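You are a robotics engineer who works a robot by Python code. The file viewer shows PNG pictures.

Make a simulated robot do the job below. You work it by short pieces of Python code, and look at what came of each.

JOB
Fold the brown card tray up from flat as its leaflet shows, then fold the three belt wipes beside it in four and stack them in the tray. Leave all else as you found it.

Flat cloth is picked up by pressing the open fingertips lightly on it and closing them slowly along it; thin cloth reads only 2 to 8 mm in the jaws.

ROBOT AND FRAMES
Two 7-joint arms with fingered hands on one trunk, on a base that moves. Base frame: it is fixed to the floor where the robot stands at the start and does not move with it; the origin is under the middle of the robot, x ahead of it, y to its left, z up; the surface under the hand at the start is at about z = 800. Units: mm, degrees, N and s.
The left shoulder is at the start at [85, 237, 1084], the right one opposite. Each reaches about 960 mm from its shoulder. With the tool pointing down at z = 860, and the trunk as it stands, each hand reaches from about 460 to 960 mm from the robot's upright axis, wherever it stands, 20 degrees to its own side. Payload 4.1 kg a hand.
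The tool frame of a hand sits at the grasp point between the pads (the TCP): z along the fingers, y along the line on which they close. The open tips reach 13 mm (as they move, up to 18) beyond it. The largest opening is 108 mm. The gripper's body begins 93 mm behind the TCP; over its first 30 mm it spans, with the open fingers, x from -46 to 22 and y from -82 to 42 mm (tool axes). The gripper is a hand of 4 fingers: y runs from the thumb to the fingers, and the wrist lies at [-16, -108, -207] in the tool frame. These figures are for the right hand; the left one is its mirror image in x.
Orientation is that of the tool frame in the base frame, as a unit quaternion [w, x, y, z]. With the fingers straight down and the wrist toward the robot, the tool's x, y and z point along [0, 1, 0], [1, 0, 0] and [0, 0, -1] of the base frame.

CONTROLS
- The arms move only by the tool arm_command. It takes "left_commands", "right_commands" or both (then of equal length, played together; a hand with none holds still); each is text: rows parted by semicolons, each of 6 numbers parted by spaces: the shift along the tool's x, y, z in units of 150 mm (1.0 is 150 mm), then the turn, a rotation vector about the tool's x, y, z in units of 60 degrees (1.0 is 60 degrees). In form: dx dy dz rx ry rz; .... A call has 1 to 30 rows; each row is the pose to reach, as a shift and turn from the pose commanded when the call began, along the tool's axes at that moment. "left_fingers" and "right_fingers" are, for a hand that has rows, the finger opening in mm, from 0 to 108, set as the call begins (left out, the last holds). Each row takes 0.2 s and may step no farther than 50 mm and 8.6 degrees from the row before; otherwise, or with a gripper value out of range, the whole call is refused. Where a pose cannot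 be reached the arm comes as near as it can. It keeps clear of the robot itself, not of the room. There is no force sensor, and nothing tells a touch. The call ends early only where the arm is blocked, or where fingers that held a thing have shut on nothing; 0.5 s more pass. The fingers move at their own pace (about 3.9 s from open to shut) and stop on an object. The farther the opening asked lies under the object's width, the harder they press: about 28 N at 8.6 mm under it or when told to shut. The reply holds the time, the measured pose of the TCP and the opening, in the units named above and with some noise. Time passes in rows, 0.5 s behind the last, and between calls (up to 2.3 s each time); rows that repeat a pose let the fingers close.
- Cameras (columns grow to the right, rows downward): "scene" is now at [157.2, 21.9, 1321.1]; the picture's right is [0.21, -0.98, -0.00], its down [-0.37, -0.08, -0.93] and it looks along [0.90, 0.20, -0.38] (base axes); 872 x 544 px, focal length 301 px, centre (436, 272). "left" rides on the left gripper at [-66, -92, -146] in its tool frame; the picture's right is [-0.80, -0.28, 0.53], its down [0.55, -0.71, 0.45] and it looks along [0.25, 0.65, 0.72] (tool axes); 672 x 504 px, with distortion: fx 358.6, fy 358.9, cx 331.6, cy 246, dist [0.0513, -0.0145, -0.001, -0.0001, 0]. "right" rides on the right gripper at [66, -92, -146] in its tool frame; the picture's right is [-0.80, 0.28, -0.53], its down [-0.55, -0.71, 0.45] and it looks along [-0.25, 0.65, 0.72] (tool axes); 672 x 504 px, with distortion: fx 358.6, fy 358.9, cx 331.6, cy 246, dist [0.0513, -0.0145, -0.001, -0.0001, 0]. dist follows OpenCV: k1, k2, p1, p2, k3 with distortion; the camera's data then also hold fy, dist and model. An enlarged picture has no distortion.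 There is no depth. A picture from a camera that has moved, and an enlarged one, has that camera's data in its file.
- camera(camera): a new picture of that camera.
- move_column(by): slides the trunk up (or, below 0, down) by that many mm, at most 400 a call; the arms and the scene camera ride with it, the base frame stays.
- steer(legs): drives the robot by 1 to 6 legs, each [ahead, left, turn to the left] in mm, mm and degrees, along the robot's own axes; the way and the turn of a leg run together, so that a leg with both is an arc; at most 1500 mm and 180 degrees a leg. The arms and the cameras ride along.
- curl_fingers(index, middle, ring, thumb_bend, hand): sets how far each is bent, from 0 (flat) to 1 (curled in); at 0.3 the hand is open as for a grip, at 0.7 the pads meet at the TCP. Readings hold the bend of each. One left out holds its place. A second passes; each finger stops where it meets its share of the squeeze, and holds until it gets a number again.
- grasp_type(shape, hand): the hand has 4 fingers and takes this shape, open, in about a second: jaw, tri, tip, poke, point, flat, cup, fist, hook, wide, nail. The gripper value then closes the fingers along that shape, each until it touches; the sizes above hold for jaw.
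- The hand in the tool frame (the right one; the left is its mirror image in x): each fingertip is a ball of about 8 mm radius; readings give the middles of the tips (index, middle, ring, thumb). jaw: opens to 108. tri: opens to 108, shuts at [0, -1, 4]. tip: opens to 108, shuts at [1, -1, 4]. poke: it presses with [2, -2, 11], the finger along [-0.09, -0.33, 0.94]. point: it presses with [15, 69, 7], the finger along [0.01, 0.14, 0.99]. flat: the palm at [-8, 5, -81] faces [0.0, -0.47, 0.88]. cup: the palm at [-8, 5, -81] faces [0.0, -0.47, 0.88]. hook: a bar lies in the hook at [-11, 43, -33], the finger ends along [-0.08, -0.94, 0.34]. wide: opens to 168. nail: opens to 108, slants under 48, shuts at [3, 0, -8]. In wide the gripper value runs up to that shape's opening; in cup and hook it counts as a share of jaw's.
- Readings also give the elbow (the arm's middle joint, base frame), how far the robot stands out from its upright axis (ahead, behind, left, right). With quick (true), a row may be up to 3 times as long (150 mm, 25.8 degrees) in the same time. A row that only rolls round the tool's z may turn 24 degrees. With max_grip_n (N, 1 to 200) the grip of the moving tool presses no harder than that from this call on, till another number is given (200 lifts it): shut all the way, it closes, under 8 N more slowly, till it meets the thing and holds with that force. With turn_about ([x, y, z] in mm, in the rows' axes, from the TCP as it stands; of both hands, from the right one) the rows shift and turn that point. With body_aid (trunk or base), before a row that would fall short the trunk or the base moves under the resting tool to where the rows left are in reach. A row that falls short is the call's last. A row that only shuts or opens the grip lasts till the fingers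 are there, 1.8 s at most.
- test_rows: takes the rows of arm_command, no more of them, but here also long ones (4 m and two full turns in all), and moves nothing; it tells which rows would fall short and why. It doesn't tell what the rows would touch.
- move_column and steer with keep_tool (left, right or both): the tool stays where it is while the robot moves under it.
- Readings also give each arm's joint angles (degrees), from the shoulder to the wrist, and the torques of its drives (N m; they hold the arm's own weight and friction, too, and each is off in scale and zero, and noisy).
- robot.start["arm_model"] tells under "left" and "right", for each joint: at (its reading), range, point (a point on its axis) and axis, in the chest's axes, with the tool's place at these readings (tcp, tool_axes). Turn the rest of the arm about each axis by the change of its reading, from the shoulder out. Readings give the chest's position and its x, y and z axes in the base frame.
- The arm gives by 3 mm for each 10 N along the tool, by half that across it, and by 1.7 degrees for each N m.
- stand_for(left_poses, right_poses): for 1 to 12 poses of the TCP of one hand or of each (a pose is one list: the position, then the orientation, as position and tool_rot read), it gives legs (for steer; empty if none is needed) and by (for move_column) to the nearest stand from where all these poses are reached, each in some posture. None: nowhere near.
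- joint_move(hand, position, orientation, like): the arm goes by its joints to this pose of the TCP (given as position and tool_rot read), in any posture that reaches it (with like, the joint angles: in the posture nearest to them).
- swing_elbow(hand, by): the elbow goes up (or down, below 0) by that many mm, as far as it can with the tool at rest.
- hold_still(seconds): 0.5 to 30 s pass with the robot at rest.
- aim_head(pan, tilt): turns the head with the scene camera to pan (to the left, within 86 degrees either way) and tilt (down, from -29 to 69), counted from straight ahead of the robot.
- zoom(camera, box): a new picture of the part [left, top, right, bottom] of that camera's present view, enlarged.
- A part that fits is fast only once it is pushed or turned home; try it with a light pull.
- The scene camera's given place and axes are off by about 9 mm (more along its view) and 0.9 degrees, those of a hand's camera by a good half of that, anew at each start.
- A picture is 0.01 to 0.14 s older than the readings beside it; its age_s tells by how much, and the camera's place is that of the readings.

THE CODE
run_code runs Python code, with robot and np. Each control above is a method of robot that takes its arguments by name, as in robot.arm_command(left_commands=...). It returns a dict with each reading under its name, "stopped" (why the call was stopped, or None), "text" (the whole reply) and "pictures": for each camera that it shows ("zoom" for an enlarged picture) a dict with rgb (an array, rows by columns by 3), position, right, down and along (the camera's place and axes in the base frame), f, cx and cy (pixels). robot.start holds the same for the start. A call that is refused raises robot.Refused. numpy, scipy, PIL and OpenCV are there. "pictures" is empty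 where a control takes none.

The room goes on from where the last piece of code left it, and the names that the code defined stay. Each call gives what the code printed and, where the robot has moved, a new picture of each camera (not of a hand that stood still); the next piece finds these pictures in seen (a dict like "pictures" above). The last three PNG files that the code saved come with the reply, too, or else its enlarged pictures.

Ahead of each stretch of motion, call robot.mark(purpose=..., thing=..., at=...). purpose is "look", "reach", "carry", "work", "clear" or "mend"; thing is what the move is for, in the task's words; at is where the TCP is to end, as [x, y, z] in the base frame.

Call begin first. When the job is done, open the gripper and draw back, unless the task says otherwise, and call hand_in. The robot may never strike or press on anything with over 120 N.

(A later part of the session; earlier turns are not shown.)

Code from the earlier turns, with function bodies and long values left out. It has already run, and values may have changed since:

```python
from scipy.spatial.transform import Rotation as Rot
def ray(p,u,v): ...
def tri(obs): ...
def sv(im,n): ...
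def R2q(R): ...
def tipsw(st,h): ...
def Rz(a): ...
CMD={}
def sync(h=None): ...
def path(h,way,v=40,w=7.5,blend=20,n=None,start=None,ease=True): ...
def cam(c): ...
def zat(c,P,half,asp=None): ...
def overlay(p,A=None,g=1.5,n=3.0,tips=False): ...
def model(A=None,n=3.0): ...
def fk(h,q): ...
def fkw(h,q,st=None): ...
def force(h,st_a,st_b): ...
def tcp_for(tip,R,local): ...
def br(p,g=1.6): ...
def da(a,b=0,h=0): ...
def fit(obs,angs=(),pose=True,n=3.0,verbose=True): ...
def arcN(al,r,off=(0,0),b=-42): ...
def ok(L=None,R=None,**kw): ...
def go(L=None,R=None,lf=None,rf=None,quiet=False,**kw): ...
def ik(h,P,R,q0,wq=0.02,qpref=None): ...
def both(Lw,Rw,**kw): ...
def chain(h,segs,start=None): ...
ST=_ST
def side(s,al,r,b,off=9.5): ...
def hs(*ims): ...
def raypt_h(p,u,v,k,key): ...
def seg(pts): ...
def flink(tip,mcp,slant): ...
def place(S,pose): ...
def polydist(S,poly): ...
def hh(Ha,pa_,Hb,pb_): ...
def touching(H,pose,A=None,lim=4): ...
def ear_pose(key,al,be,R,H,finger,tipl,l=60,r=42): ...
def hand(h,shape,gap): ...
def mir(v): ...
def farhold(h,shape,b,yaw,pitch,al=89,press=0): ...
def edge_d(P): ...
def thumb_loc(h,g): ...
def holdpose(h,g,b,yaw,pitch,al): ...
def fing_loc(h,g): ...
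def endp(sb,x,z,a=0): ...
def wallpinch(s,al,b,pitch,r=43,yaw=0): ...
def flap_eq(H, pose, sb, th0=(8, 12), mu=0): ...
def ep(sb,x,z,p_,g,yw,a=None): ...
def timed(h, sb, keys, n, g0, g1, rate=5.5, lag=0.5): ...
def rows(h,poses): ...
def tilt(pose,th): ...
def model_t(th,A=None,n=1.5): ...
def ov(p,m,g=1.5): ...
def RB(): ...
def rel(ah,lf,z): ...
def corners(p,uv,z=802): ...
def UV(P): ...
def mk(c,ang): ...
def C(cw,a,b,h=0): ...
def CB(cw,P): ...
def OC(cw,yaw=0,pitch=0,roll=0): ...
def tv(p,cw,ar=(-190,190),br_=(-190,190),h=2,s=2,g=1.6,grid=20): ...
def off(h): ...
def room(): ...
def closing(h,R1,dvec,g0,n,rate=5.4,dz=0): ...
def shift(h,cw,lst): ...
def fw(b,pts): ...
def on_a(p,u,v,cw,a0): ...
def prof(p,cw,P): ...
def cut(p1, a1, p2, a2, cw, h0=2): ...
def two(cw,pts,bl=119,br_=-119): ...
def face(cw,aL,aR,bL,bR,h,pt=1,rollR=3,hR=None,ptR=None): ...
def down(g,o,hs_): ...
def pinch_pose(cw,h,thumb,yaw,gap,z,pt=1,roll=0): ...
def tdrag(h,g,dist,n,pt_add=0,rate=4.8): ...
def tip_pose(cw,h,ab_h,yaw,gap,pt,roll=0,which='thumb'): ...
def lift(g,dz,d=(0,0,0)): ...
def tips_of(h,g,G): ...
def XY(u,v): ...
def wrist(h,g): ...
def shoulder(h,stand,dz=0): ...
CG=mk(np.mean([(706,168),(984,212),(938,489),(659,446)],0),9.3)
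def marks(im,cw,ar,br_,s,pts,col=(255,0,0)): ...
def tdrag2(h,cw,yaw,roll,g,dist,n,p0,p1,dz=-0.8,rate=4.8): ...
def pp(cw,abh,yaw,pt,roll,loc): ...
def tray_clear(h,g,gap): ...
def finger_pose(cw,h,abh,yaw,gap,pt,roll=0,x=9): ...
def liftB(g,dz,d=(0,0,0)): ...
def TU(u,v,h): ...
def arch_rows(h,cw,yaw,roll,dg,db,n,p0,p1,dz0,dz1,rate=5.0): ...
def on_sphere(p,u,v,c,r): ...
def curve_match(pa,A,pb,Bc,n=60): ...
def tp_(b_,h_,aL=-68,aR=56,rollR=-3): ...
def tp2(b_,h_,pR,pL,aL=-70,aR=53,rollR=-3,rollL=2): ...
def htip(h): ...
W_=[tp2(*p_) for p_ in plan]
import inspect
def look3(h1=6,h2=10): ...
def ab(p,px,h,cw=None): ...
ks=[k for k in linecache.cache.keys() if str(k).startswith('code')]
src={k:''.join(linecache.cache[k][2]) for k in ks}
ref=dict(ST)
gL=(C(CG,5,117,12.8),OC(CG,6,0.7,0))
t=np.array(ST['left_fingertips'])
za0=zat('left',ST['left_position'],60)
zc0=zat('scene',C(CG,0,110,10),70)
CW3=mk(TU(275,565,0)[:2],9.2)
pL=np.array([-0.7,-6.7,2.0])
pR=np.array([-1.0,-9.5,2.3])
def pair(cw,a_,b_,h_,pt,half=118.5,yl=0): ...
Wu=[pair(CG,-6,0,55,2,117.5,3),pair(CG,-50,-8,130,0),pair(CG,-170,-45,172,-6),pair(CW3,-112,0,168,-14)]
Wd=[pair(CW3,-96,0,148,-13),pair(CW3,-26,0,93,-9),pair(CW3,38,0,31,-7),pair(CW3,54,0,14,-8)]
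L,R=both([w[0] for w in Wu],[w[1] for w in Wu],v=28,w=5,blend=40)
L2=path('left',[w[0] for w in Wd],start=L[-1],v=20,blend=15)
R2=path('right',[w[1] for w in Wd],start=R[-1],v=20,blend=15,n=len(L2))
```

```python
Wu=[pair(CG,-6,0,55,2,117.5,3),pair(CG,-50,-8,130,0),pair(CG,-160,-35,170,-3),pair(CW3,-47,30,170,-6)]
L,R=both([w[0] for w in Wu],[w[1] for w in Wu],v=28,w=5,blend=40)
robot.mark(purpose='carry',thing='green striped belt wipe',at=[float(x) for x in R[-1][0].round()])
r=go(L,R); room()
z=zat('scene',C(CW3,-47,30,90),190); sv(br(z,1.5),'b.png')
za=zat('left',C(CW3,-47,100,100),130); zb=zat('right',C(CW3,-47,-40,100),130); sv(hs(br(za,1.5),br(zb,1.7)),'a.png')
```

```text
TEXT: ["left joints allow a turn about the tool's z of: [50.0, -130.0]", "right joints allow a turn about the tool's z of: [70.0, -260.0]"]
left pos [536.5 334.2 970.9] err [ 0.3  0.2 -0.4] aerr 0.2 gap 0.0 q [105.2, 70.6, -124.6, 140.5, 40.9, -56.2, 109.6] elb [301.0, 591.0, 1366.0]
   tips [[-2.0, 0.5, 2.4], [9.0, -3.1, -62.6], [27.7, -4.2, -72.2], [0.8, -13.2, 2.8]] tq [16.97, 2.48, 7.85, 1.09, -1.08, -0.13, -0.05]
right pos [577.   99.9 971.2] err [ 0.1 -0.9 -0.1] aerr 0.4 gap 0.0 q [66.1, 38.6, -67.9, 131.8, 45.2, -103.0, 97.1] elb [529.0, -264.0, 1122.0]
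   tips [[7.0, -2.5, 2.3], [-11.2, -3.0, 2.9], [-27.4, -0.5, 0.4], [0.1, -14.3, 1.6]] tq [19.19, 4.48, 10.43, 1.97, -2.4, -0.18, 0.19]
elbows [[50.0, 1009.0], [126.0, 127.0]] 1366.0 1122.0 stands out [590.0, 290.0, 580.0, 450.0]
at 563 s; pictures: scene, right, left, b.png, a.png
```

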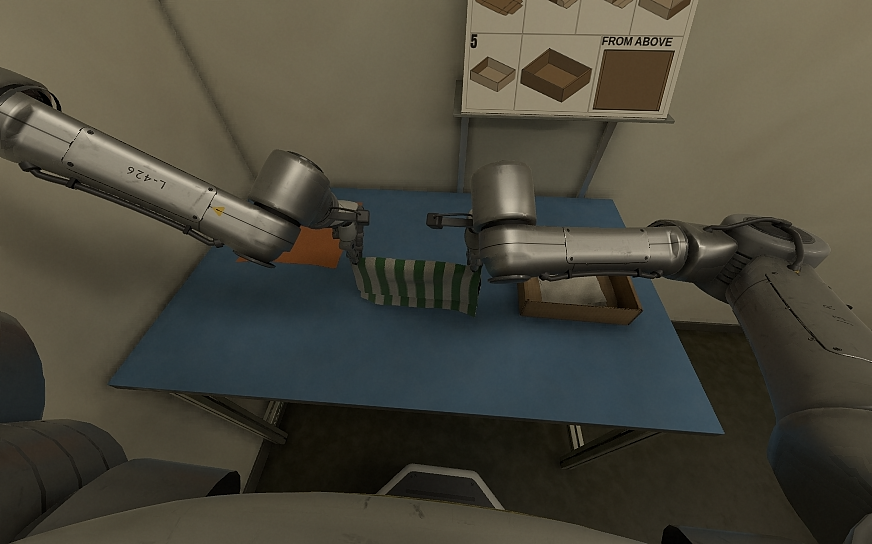

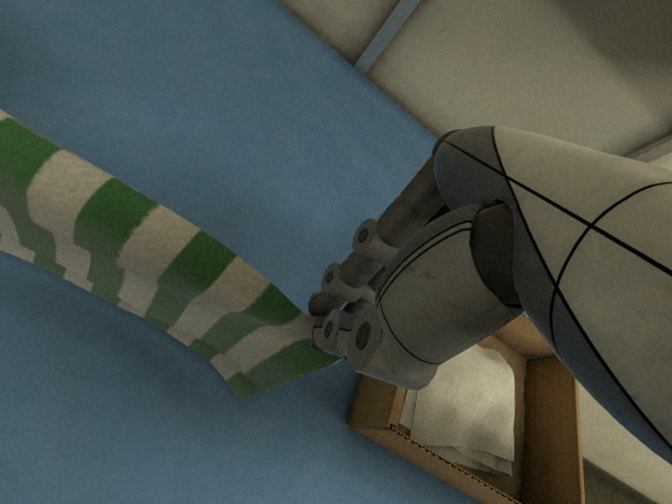

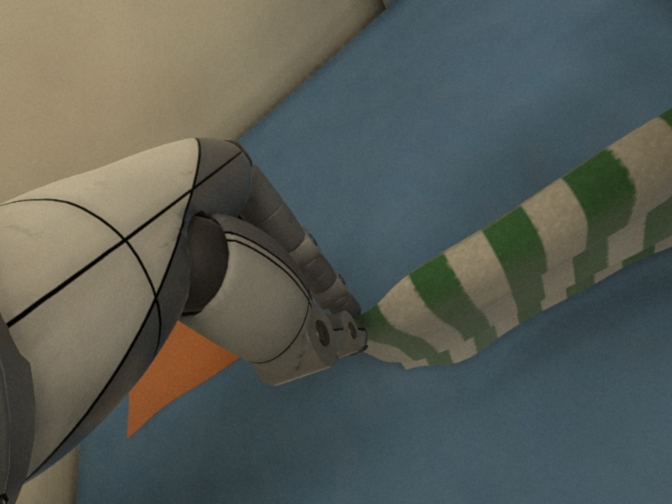

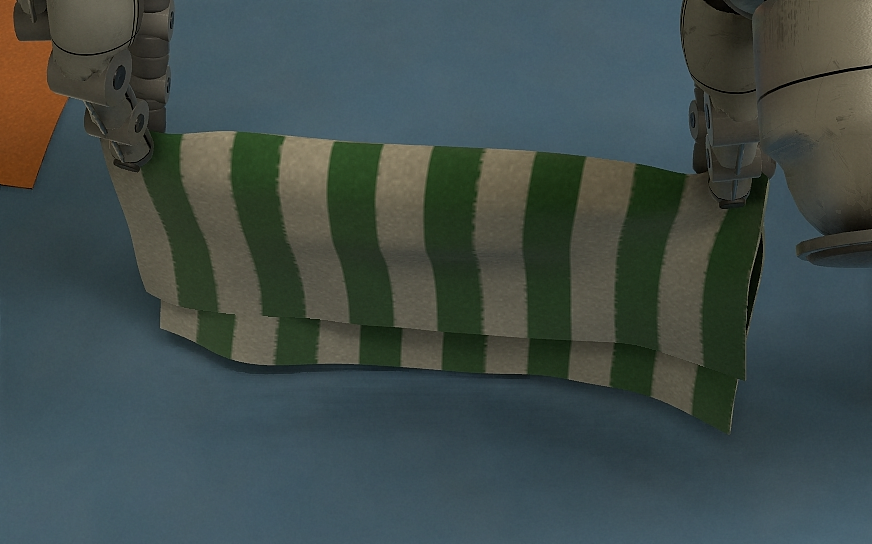

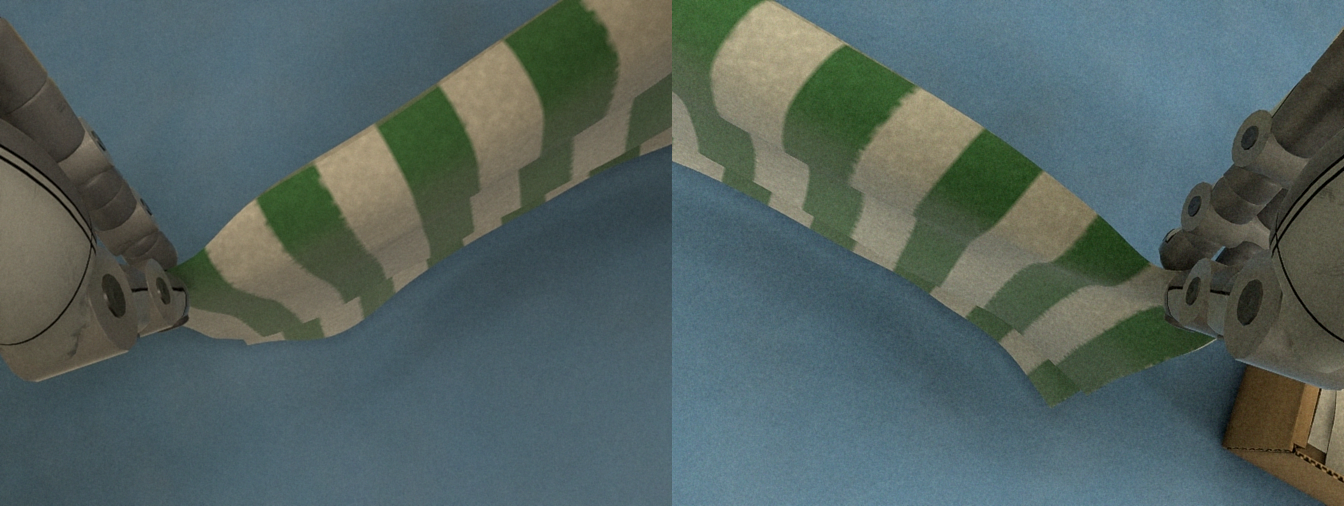

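```python
def T2(*obs,cw=None):
    X,e=tri(list(obs)); return CB(cw or CW3,X).round(1)[0].tolist(),e
print('R low corner',T2((z,730,432),(zb,378,405)))
print('R up corner',T2((z,745,379),(zb,411,396)))
print('L low corner',T2((z,161,328),(za,247,345)))
print('low edge b=0',T2((z,442,368),(za,500,226)))
# intersect with the plane of the hands
def ona(p,px,a_,cw):
    o,d=ray(p,*px); n=Rz(cw['ang'])[:,0]; t=(C(cw,a_,0,0)-o)@n/(d@n); return CB(cw,o+d*t).round(1)[0].tolist()
for px in ((730,432),(745,379),(161,328),(147,291),(442,368),(439,331),(275,364),(262,315),(611,385),(613,342),(432,146)): print(px,ona(z,px,-47,CW3))
```

```text
R low corner ([-73.8, -103.5, 21.8], [0.0, 0.0])
R up corner ([-69.9, -105.8, 59.6], [0.8, 0.8])
L low corner ([-36.6, 171.8, 15.1], [0.2, 0.2])
low edge b=0 ([-42.7, 34.6, 7.1], [1.1, 1.1])
(730, 432) [-47.0, -107.2, -22.1]
(745, 379) [-47.0, -109.7, 25.6]
(161, 328) [-47.0, 165.8, 30.8]
(147, 291) [-47.0, 166.4, 60.3]
(442, 368) [-47.0, 32.6, 15.0]
(439, 331) [-47.0, 32.4, 45.9]
(275, 364) [-47.0, 114.3, 7.2]
(262, 315) [-47.0, 114.7, 48.0]
(611, 385) [-47.0, -47.9, 11.6]
(613, 342) [-47.0, -47.6, 47.6]
(432, 146) [-47.0, 28.0, 174.1]
at 563 s; pictures: none, as the robot has not moved
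```

```python
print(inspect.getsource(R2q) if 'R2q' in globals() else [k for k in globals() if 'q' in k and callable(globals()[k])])
def pl_(g):
    q=Rot.from_matrix(g[1]).as_quat(); return [float(x) for x in list(g[0])+[q[3],q[0],q[1],q[2]]]
CW4=mk(TU(330,570,0)[:2],9.2)
Ls=[(C(CW4,-72,0,13),OC(CW4,-90,1,0)),(C(CW4,-70,0,170),OC(CW4,-90,0,0))]+[w[0] for w in W_[2:]]
Rs=[(C(CW4,68,0,13),OC(CW4,90,2,0)),(C(CW4,55,0,170),OC(CW4,90,0,0))]+[w[1] for w in W_[2:]]
print(robot.stand_for(left_poses=[pl_(g) for g in Ls],right_poses=[pl_(g) for g in Rs])['text'])
st=(-295,520,8.6)
print([round(float(np.linalg.norm(wrist('left',g)-shoulder('left',st)))) for g in Ls],[round(float(np.linalg.norm(wrist('right',g)-shoulder('right',st)))) for g in Rs])
st=(-363,479,8.7)
print([round(float(np.linalg.norm(wrist('left',g)-shoulder('left',st)))) for g in Ls],[round(float(np.linalg.norm(wrist('right',g)-shoulder('right',st)))) for g in Rs])
```

```text
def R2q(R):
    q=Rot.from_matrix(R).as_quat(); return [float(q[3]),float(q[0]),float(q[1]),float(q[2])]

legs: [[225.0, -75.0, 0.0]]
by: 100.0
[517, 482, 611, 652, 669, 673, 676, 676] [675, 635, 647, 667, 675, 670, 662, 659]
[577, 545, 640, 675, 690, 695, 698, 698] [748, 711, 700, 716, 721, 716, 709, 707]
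at 565 s; pictures: scene
```

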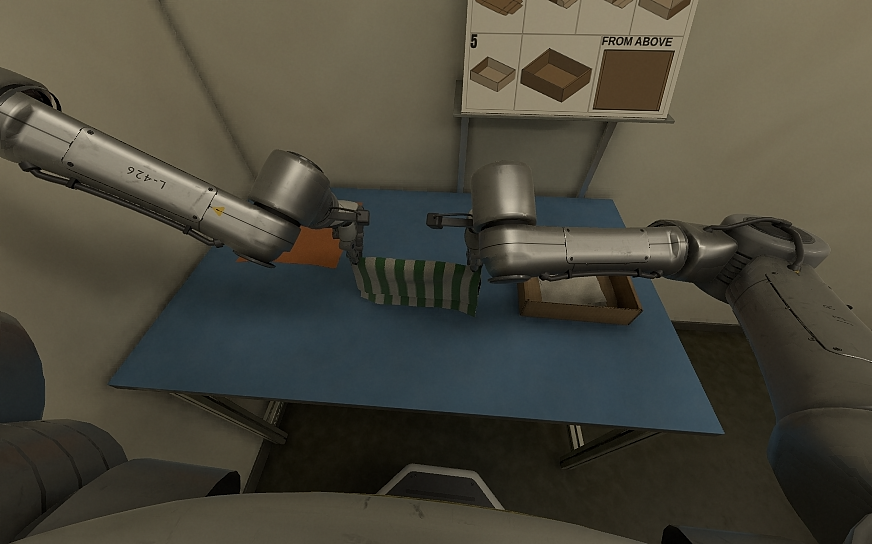

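```python
Wd=[pair(CW3,-28,26,158,-5),pair(CW3,48,14,100,-5),pair(CW3,112,4,33,-6),pair(CW3,126,2,14,-8)]
L2,R2=both([w[0] for w in Wd],[w[1] for w in Wd],v=20,blend=15)
print(ok(L2,R2))
Lt=[L2[-1],(C(CW4,20,100,70),OC(CW4,-20,0,0)),(C(CW4,-50,50,60),OC(CW4,-60,0,0))]+Ls
Rt=[R2[-1],(C(CW4,70,-100,70),OC(CW4,20,0,0)),(C(CW4,68,-40,60),OC(CW4,60,0,0))]+Rs
La=path('left',Lt,start=CMD['left'],n=30,v=200,w=40); Ra=path('right',Rt,start=CMD['right'],n=30,v=200,w=40)
print(ok(La,None),ok(None,Ra))
```

```text
(True, ['every row is in reach'])
(False, ['left hand would fall short: row 23, 24, 25, 26, 27, 28, 29, 30 (row 23: the arm would meet the other arm; short by 27.0 mm and 4.0 degrees; the last pose is in reach with the trunk moved by -200.0 mm; with body_aid the robot looks for a place from which the rows are in reach)']) (True, ['every row is in reach'])
at 565 s; pictures: scene
```

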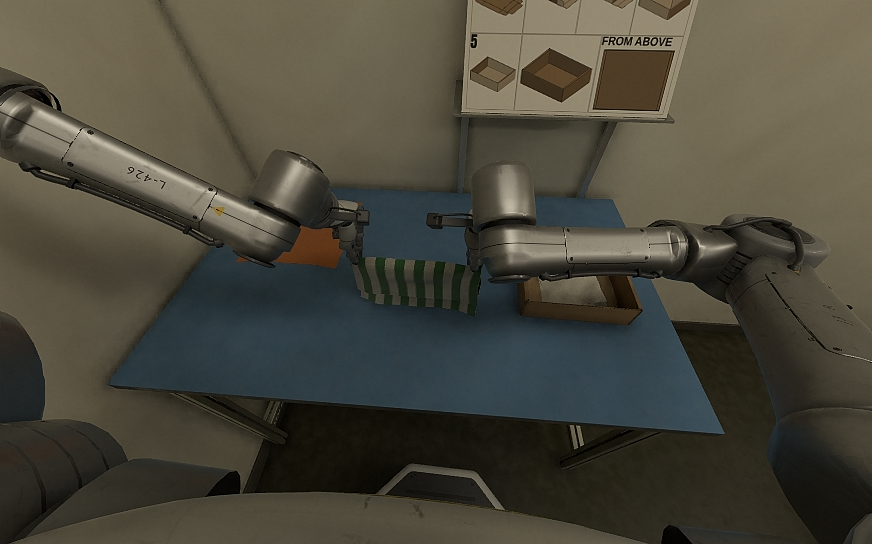

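```python
def seg(h,ws,k=2,start=None):
    out=[]; s=start or CMD[h]
    for w_ in ws:
        for t in np.arange(1,k+1)/k:
            out.append((s[0]*(1-t)+w_[0]*t, s[1]@Rot.from_rotvec(Rot.from_matrix(s[1].T@w_[1]).as_rotvec()*t).as_matrix()))
        s=w_
    return out
print(ok(seg('left',Lt),seg('right',Rt)))
```

```text
(True, ['every row is in reach'])
at 565 s; pictures: scene
```

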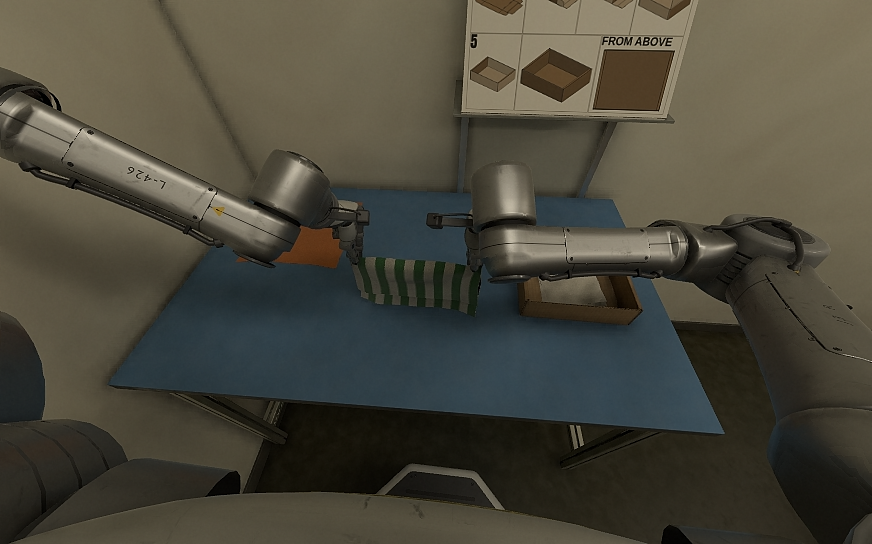

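```python
Wd=[pair(CW3,-20,29,160,-5),pair(CW3,58,28,103,-5),pair(CW3,121,28,33,-6),pair(CW3,134,28,15,-8)]
L2,R2=both([w[0] for w in Wd],[w[1] for w in Wd],v=20,blend=15)
robot.mark(purpose='work',thing='green striped belt wipe, first fold',at=[float(x) for x in R2[-1][0].round()])
r=go(L2,R2); room()
CW4=mk(C(CW3,62,28)[:2],9.2)
z=zat('scene',C(CW4,0,0,0),190); sv(hs(br(z,1.5),tv(z,CW4,(-120,120),(-170,170),h=2,s=1.9,g=1.5)),'a.png')
pl=cam('left'); pr=cam('right'); sv(hs(*[tv(p,CW4,(-120,120),(-170,170),h=2,s=2.2,g=1.5) for p in (pl,pr)]),'b.png')
```

```text
TEXT: ["left joints allow a turn about the tool's z of: [40.0, -80.0]", "right joints allow a turn about the tool's z of: [60.0, -100.0]"]
left pos [715.2 359.8 816.9] err [-0.1 -1.2  0.9] aerr 0.3 gap 0.0 q [89.3, 47.6, -124.1, 95.9, 46.9, -34.8, 99.9] elb [413.0, 514.0, 1258.0]
   tips [[-2.0, 0.5, 2.4], [9.0, -3.1, -62.6], [27.7, -4.2, -72.2], [0.2, -12.6, 3.0]] tq [23.21, 6.47, 7.55, -1.44, -0.75, 0.06, 0.13]
right pos [755.5 127.6 816.3] err [-0.4 -0.2  0.3] aerr 0.1 gap 0.0 q [62.6, 28.1, -74.0, 85.7, 39.7, -71.9, 75.4] elb [522.0, -206.0, 1071.0]
   tips [[7.0, -2.5, 2.3], [-11.2, -3.0, 2.9], [-27.4, -0.5, 0.4], [0.1, -14.3, 1.6]] tq [22.24, 5.96, 10.07, 2.19, -2.27, 0.02, 0.23]
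elbows [[147.0, 913.0], [129.0, 185.0]] 1258.0 1071.0 stands out [770.0, 290.0, 490.0, 390.0]
at 569 s; pictures: scene, right, left, a.png, b.png
```

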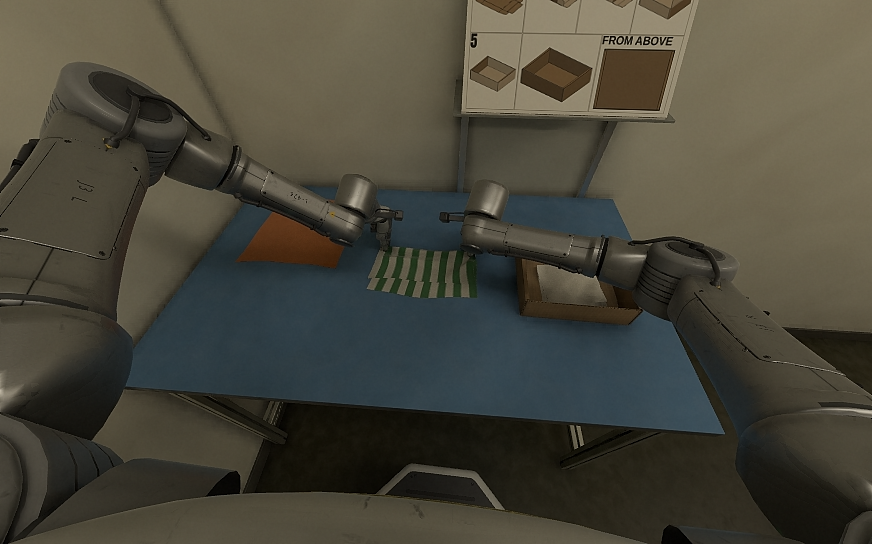

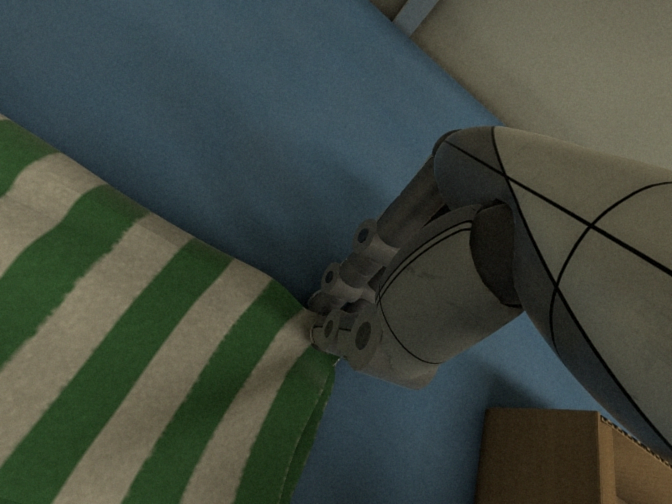

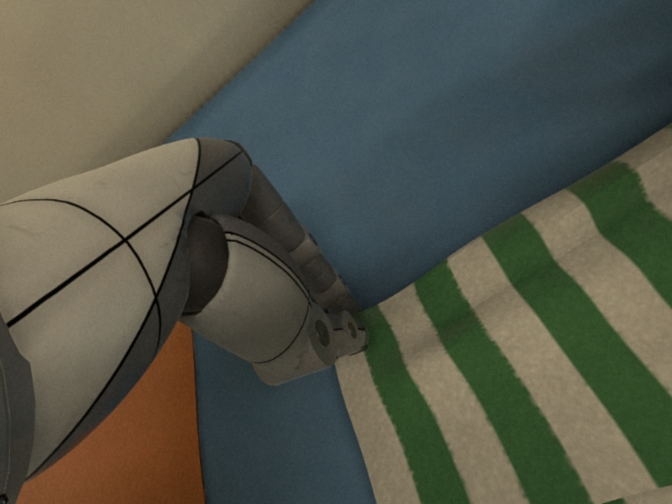

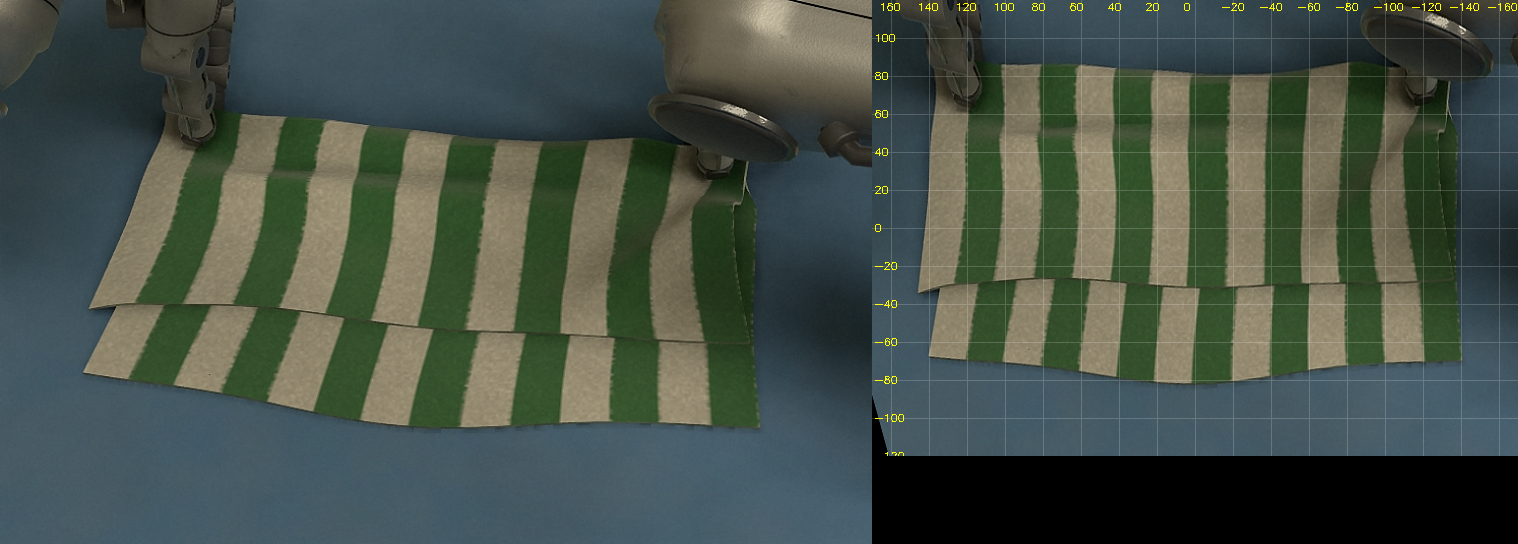

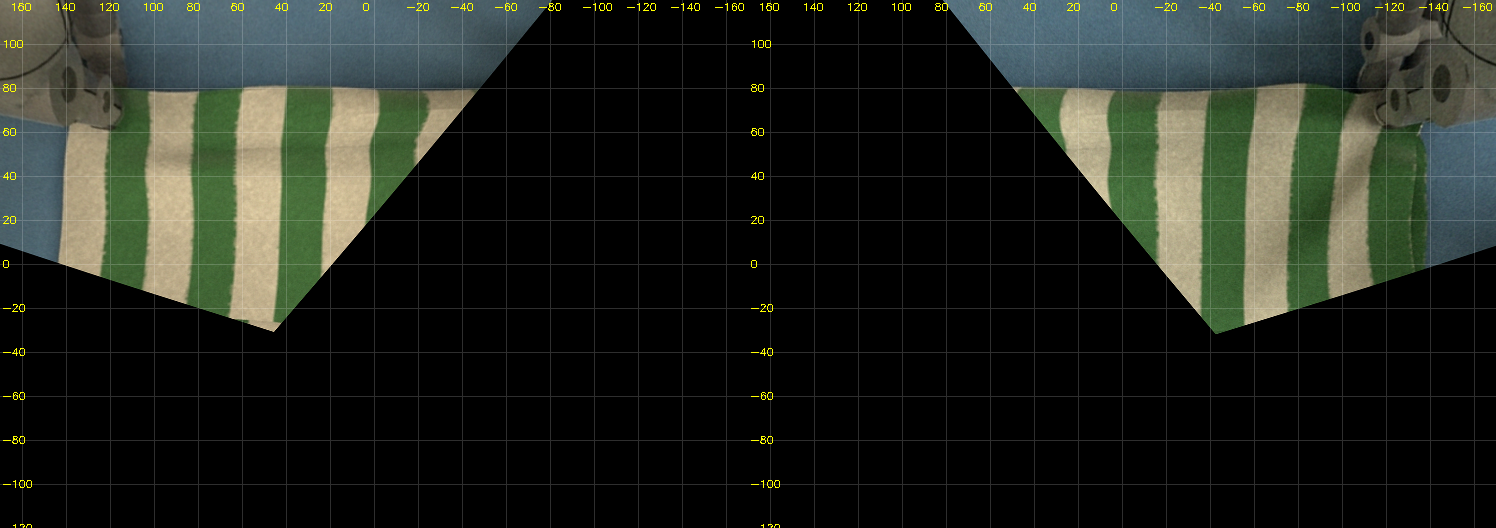

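```python
G=40
tL=np.array([2.3,-G/2-7.7,2.9]); tR=np.array([-2.3,-G/2-7.7,2.7])
gL0=pp(CW4,(-13,108,9.6),0,12,0,tL); gR0=pp(CW4,(-12,-108,9.6),0,12,0,tR)
rel=[(1,0,0),(3,0,0.5),(5,0,2),(7,0,6),(7,0,13)]
La=shift('left',CW4,rel); Ra=shift('right',CW4,rel)
def lf4(g,dz,d=(0,0,0),cw=None): cw=cw or CW4; return (g[0]+np.array([0,0,dz])+Rz(cw['ang'])@np.array(d,float),g[1])
Lb=path('left',[lf4(La[-1],13,(-8,0,0)),lf4(gL0,22,(8,0,0)),lf4(gL0,9)],start=La[-1],v=17,w=5,blend=12); Rb=path('right',[lf4(Ra[-1],13,(-8,0,0)),lf4(gR0,22,(8,0,0)),lf4(gR0,9)],start=Ra[-1],v=17,w=5,blend=12,n=len(Lb))
print(len(Lb),len(Rb),[round(hh(hand('left','jaw',G),a,hand('right','jaw',G),b)) for a,b in zip(La+Lb,Ra+Rb)])
robot.mark(purpose='reach',thing='green striped belt wipe, top layer',at=[float(x) for x in gR0[0].round()])
r=go(La+Lb,Ra+Rb,lf=G,rf=G,quiet=True); ref=dict(ST); print(off('left'),off('right'))
print(CB(CW4,tipsw(ST,'left')).round(1).tolist(), CB(CW4,tipsw(ST,'right')).round(1).tolist())
def look4(cw=None,ar=(-120,120),bb=(-170,170)):
    global z,pl,pr
    cw=cw or CW4
    tp=np.vstack([tipsw(ST,'left')[[0,3]],tipsw(ST,'right')[[0,3]]])
    z=zat('scene',C(cw,0,0,0),190); sv(hs(br(z,1.5),marks(tv(z,cw,ar,bb,h=2,s=1.9,g=1.5),cw,ar,bb,1.9,tp)),'a.png')
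    pl=cam('left'); pr=cam('right'); sv(hs(*[marks(tv(p,cw,ar,bb,h=2,s=2.2,g=1.5),cw,ar,bb,2.2,tp) for p in (pl,pr)]),'b.png')
look4()
```

```text
Traceback (most recent call last):
  File "code297", line 8, in <module>
    print(len(Lb),len(Rb),[round(hh(hand('left','jaw',G),a,hand('right','jaw',G),b)) for a,b in zip(La+Lb,Ra+Rb)])
                                    ~~~~^^^^^^^^^^^^^^^^
  File "code56", line 9, in hand
    return _hand(h,shape,gap)
  File "code50", line 26, in hand
    H['index']=flink((9,y,4),(9,30,-82),sl); H['middle']=flink((-10,y,4),(-10,33,-84),np.interp(gap,[0,40,108],[70,60,-5])); H['ring']=flink((-28,y,0),(-30,31,-84),np.interp(gap,[0,40,108],[70,60,0]))
               ~~~~~^^^^^^^^^^^^^^^^^^^^^^^
  File "code50", line 20, in flink
    return seg([(tip,8),(dip,8.7),(pip,9.5),(mcp,12)])
TypeError: seg() missing 1 required positional argument: 'ws'
at 569 s; pictures: none, as the robot has not moved
```

```python
import ast
wayseg=seg
for k in ks:
    if int(k[4:])>243: continue
    try: tr=ast.parse(src[k])
    except Exception: continue
    for nd in tr.body:
        if isinstance(nd,ast.FunctionDef):
            f=globals().get(nd.name)
            if not callable(f) or int(f.__code__.co_filename[4:])>243:
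                print(k,nd.name)
                if nd.name=='seg': segsrc=ast.get_source_segment(src[k],nd)
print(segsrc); exec(segsrc)
print(hh(hand('left','jaw',40),CMD['left'],hand('right','jaw',40),CMD['right']))
```

```text
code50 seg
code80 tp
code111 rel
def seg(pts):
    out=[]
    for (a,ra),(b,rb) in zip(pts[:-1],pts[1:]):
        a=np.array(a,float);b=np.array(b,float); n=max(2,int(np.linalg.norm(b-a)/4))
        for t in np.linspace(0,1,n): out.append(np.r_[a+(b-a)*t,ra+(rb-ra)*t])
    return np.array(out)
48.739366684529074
at 569 s; pictures: none, as the robot has not moved
```

```python
print(len(Lb),len(Rb),[round(hh(hand('left','jaw',G),a,hand('right','jaw',G),b)) for a,b in zip(La+Lb,Ra+Rb)])
robot.mark(purpose='reach',thing='green striped belt wipe, top layer',at=[float(x) for x in gR0[0].round()])
r=go(La+Lb,Ra+Rb,lf=G,rf=G,quiet=True); ref=dict(ST); print(off('left'),off('right'))
print(CB(CW4,tipsw(ST,'left')).round(1).tolist(), CB(CW4,tipsw(ST,'right')).round(1).tolist())
def look4(cw=None,ar=(-120,120),bb=(-170,170)):
    global z,pl,pr
    cw=cw or CW4
    tp=np.vstack([tipsw(ST,'left')[[0,3]],tipsw(ST,'right')[[0,3]]])
    z=zat('scene',C(cw,0,0,0),190); sv(hs(br(z,1.5),marks(tv(z,cw,ar,bb,h=2,s=1.9,g=1.5),cw,ar,bb,1.9,tp)),'a.png')
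    pl=cam('left'); pr=cam('right'); sv(hs(*[marks(tv(p,cw,ar,bb,h=2,s=2.2,g=1.5),cw,ar,bb,2.2,tp) for p in (pl,pr)]),'b.png')
look4()
```

```text
7 7 [49, 49, 49, 49, 49, 49, 45, 39, 33, 27, 23, 23]
TEXT: ["left joints allow a turn about the tool's z of: [360.0, -90.0]", "right joints allow a turn about the tool's z of: [90.0, -280.0]"]
[ 0.24456425 -0.01945774 -0.39578188] [-0.18250252  0.29461927 -0.90015236]
[[42.5, 106.1, 29.0], [-0.9, 114.9, 75.9], [-6.4, 133.0, 84.2], [-13.1, 106.9, 17.9]] [[43.3, -98.3, 28.2], [43.1, -115.2, 28.0], [41.5, -132.4, 31.4], [-11.7, -106.9, 16.9]]
at 572 s; pictures: scene, right, left, a.png, b.png
```

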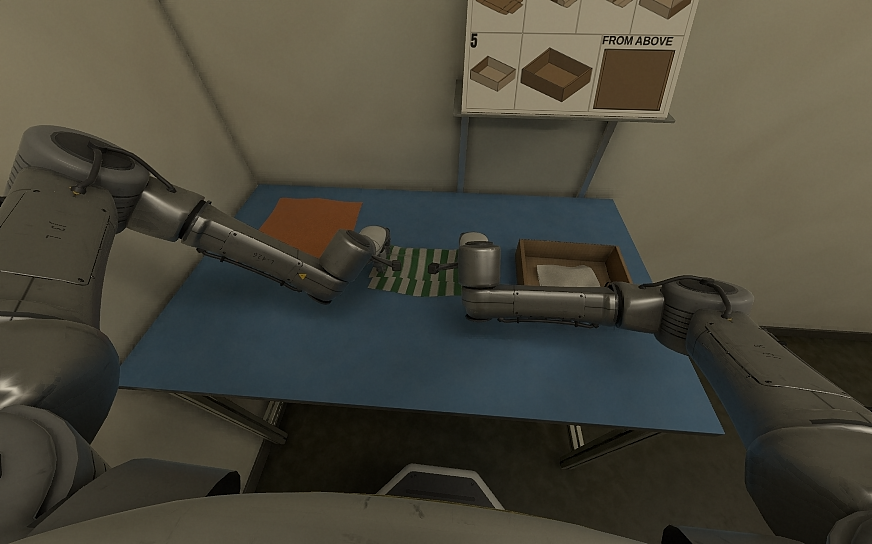

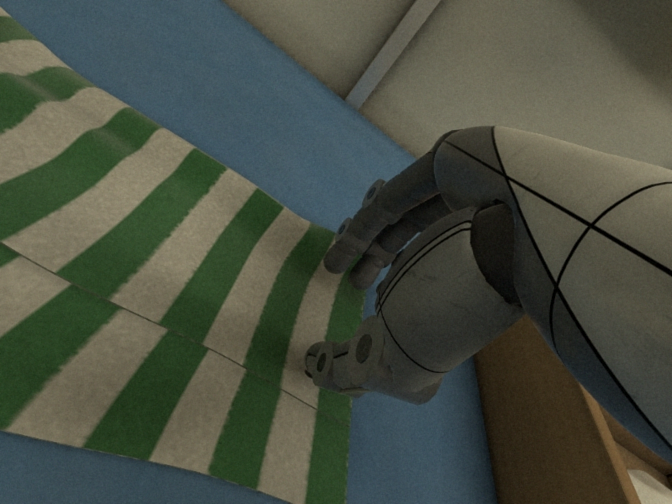

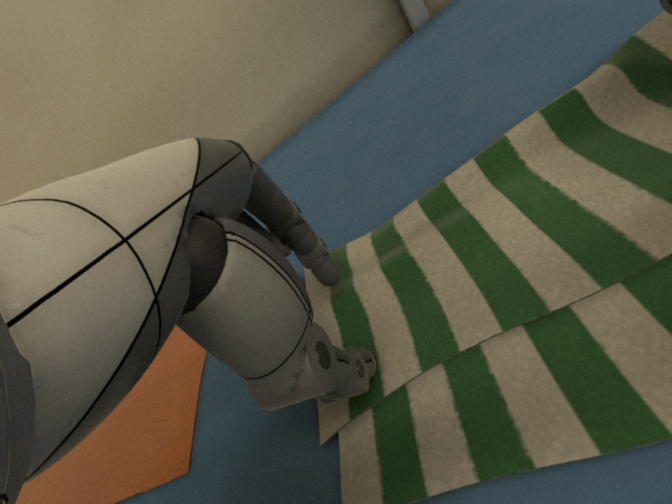

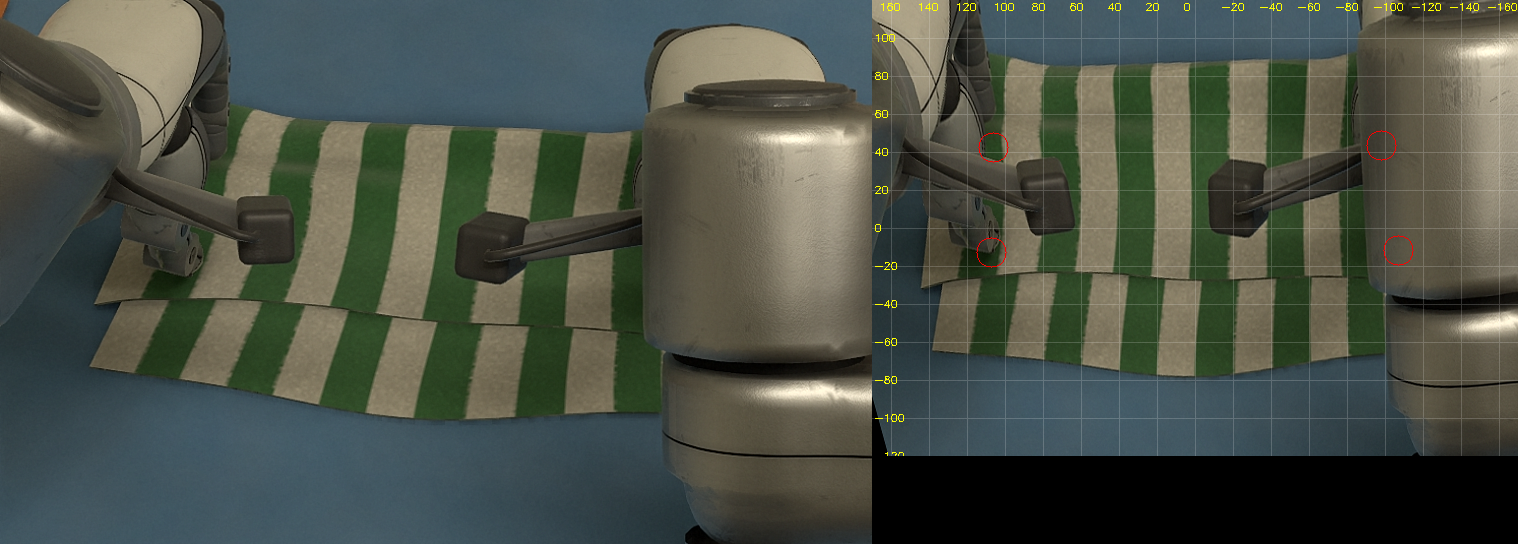

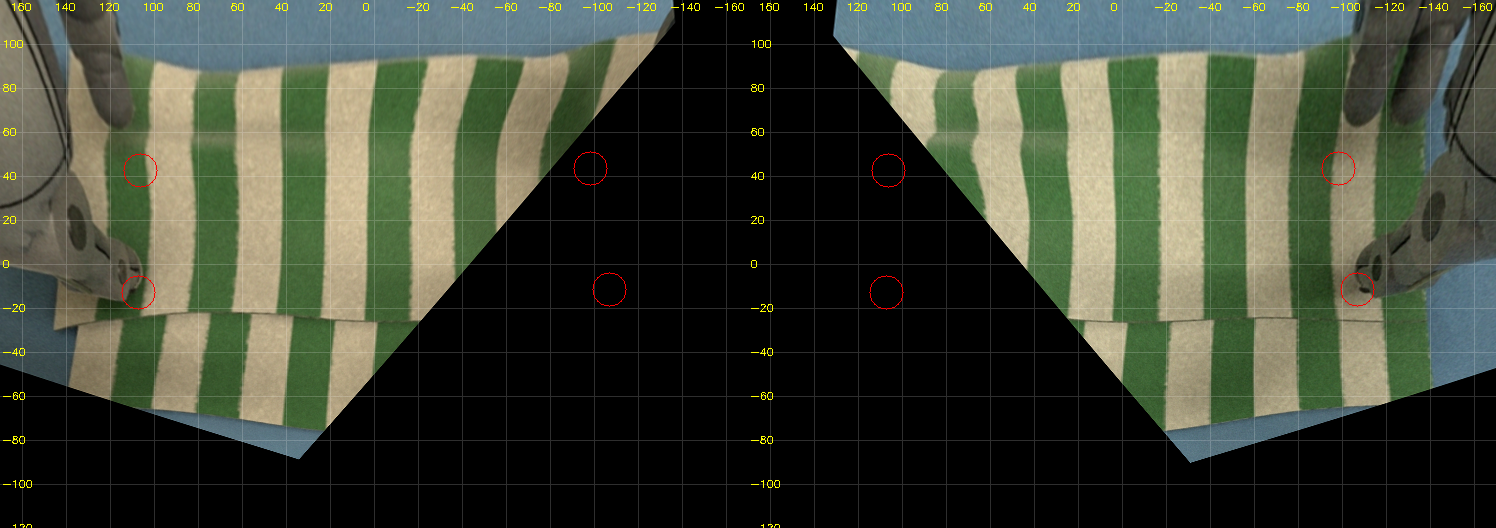

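```python
robot.mark(purpose='work',thing='green striped belt wipe, top layer',at=[float(x) for x in lf4(gR0,0,(-33,-3,0))[0].round()])
r=go([lf4(gL0,4),lf4(gL0,1),lf4(gL0,0.2)],[lf4(gR0,4.5),lf4(gR0,1.5),lf4(gR0,0.7)],quiet=True)
print(force('left',ref,ST),force('right',ref,ST),off('left').round(1),off('right').round(1),CB(CW4,tipsw(ST,'left'))[3].round(1),CB(CW4,tipsw(ST,'right'))[3].round(1))
n=6; fr=[0.1,0.28,0.5,0.72,0.9,1]
r=go(shift('left',CW4,[(-31*f,-4*f,0) for f in fr]),shift('right',CW4,[(-33*f,-3*f,0) for f in fr]),quiet=True)
print(force('left',ref,ST),force('right',ref,ST),off('left').round(1),off('right').round(1),CB(CW4,tipsw(ST,'left'))[3].round(1),CB(CW4,tipsw(ST,'right'))[3].round(1))
look4()
```

```text
TEXT: ["left joints allow a turn about the tool's z of: [360.0, -90.0]", "right joints allow a turn about the tool's z of: [50.0, -280.0]"]
[-0.7  0.6  2.2] [-0.8 -1.3  5. ] [-0.8 -0.2  1.5] [-0.3 -0.4  1.6] [-14.1 106.9  11. ] [ -11.9 -107.6   11. ]
TEXT: ["left joints allow a turn about the tool's z of: [360.0, -90.0]", "right joints allow a turn about the tool's z of: [50.0, -270.0]"]
[ 4.  -0.2  1.6] [4.8 2.2 4.7] [0.5 0.3 1.4] [0.9 0.1 1.9] [-42.  103.   11.5] [ -43.6 -110.3   11.4]
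at 574 s; pictures: scene, right, left, a.png, b.png
```

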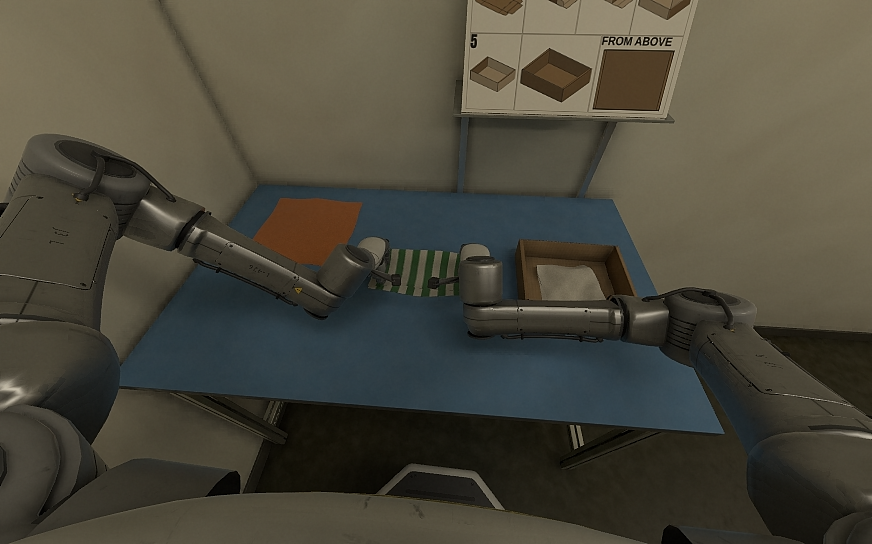

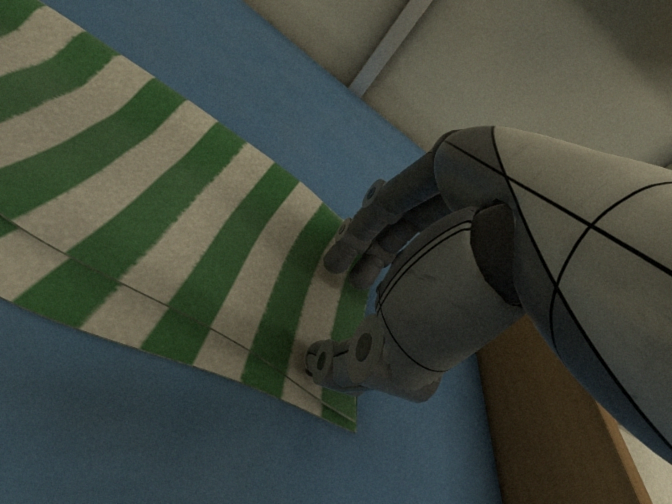

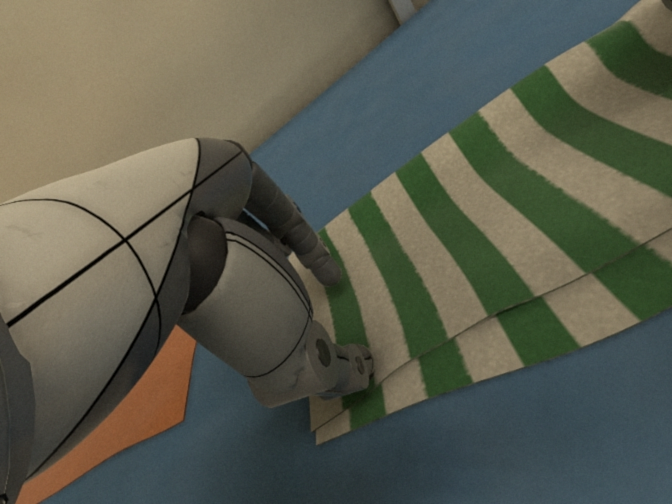

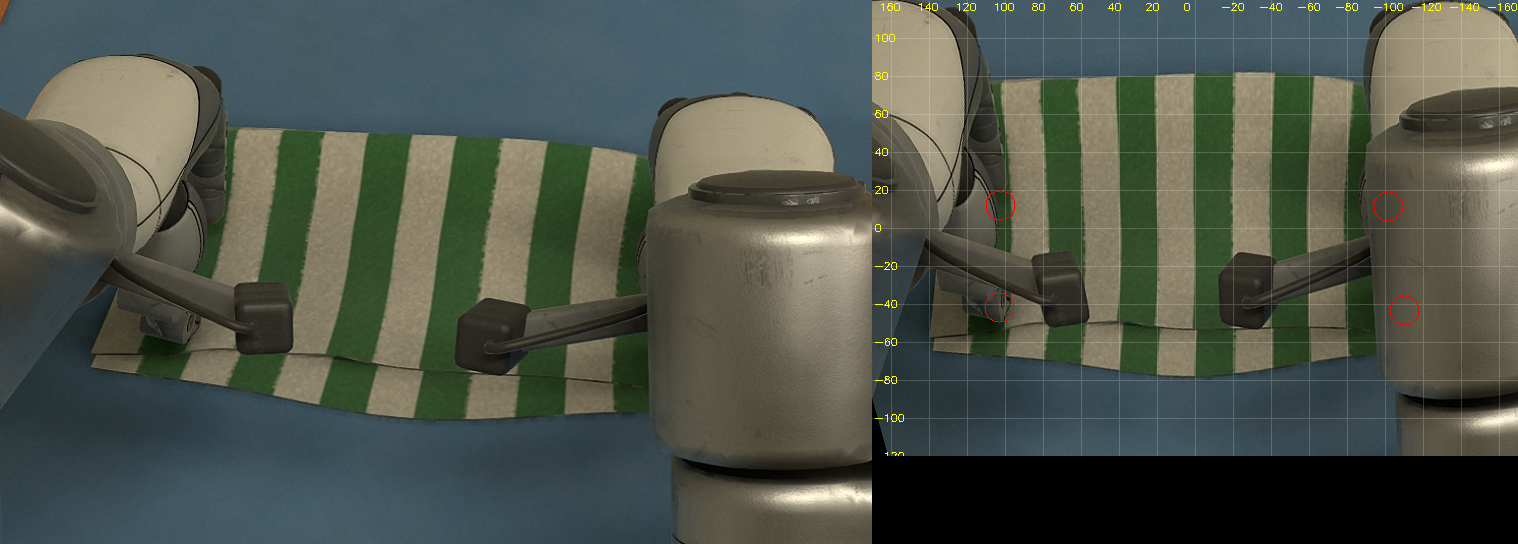

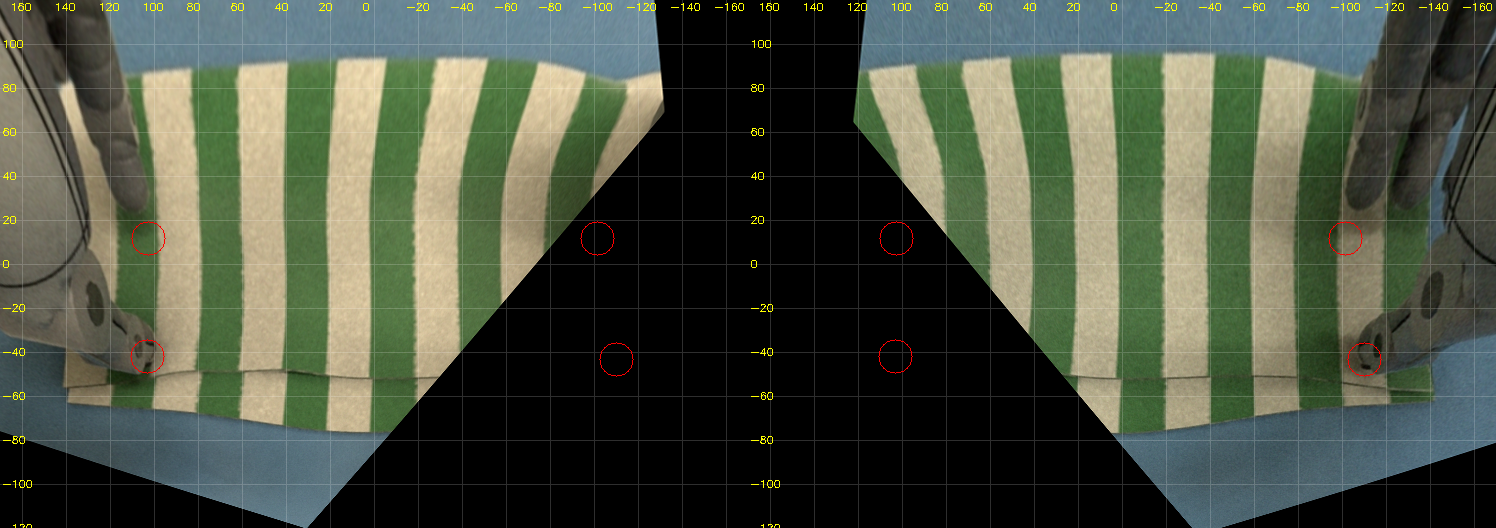

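```python
cl,cr=CMD['left'],CMD['right']
La=shift('left',CW4,[(-3,0,0),(-4,0,2),(-4,0,9)]); Ra=shift('right',CW4,[(-2.5,0,0),(-3,0,2),(-3,0,9)])
gL=(C(CW4,-65,3,13),OC(CW4,-90,1.5,0)); gR=(C(CW4,60,3,13.5),OC(CW4,90,1.6,0))
Lw=[lf4(La[-1],20,(0,4,0)),(C(CW4,-45,85,55),OC(CW4,-45,5,0)),(C(CW4,-65,15,42),OC(CW4,-86,2,0)),lf4(gL,18)]
Rw=[lf4(Ra[-1],24,(4,-4,0)),(C(CW4,45,-85,62),OC(CW4,45,5,0)),(C(CW4,60,-10,52),OC(CW4,86,2,0)),lf4(gR,30)]
Lb=path('left',Lw,start=La[-1],v=30,w=7.8,blend=18); Rb=path('right',Rw,start=Ra[-1],v=30,w=7.8,blend=18,n=len(Lb)); Lb=path('left',Lw,start=La[-1],v=30,w=7.8,blend=18,n=len(Rb))
print(len(Lb),ok(La+Lb,Ra+Rb),[round(hh(hand('left','jaw',44),a,hand('right','jaw',48),b)) for a,b in zip(La+Lb,Ra+Rb)])
print([min(v for k,v in tray_clear('right',a,48).items() if k!='floor') for a in Rb])
```

```text
14 (True, ['every row is in reach']) [22, 22, 22, 27, 53, 80, 108, 125, 117, 113, 98, 75, 61, 57, 57, 61, 61]
[86, 93, 102, 106, 107, 108, 110, 117, 129, 140, 148, 155, 158, 159]
at 574 s; pictures: scene
```

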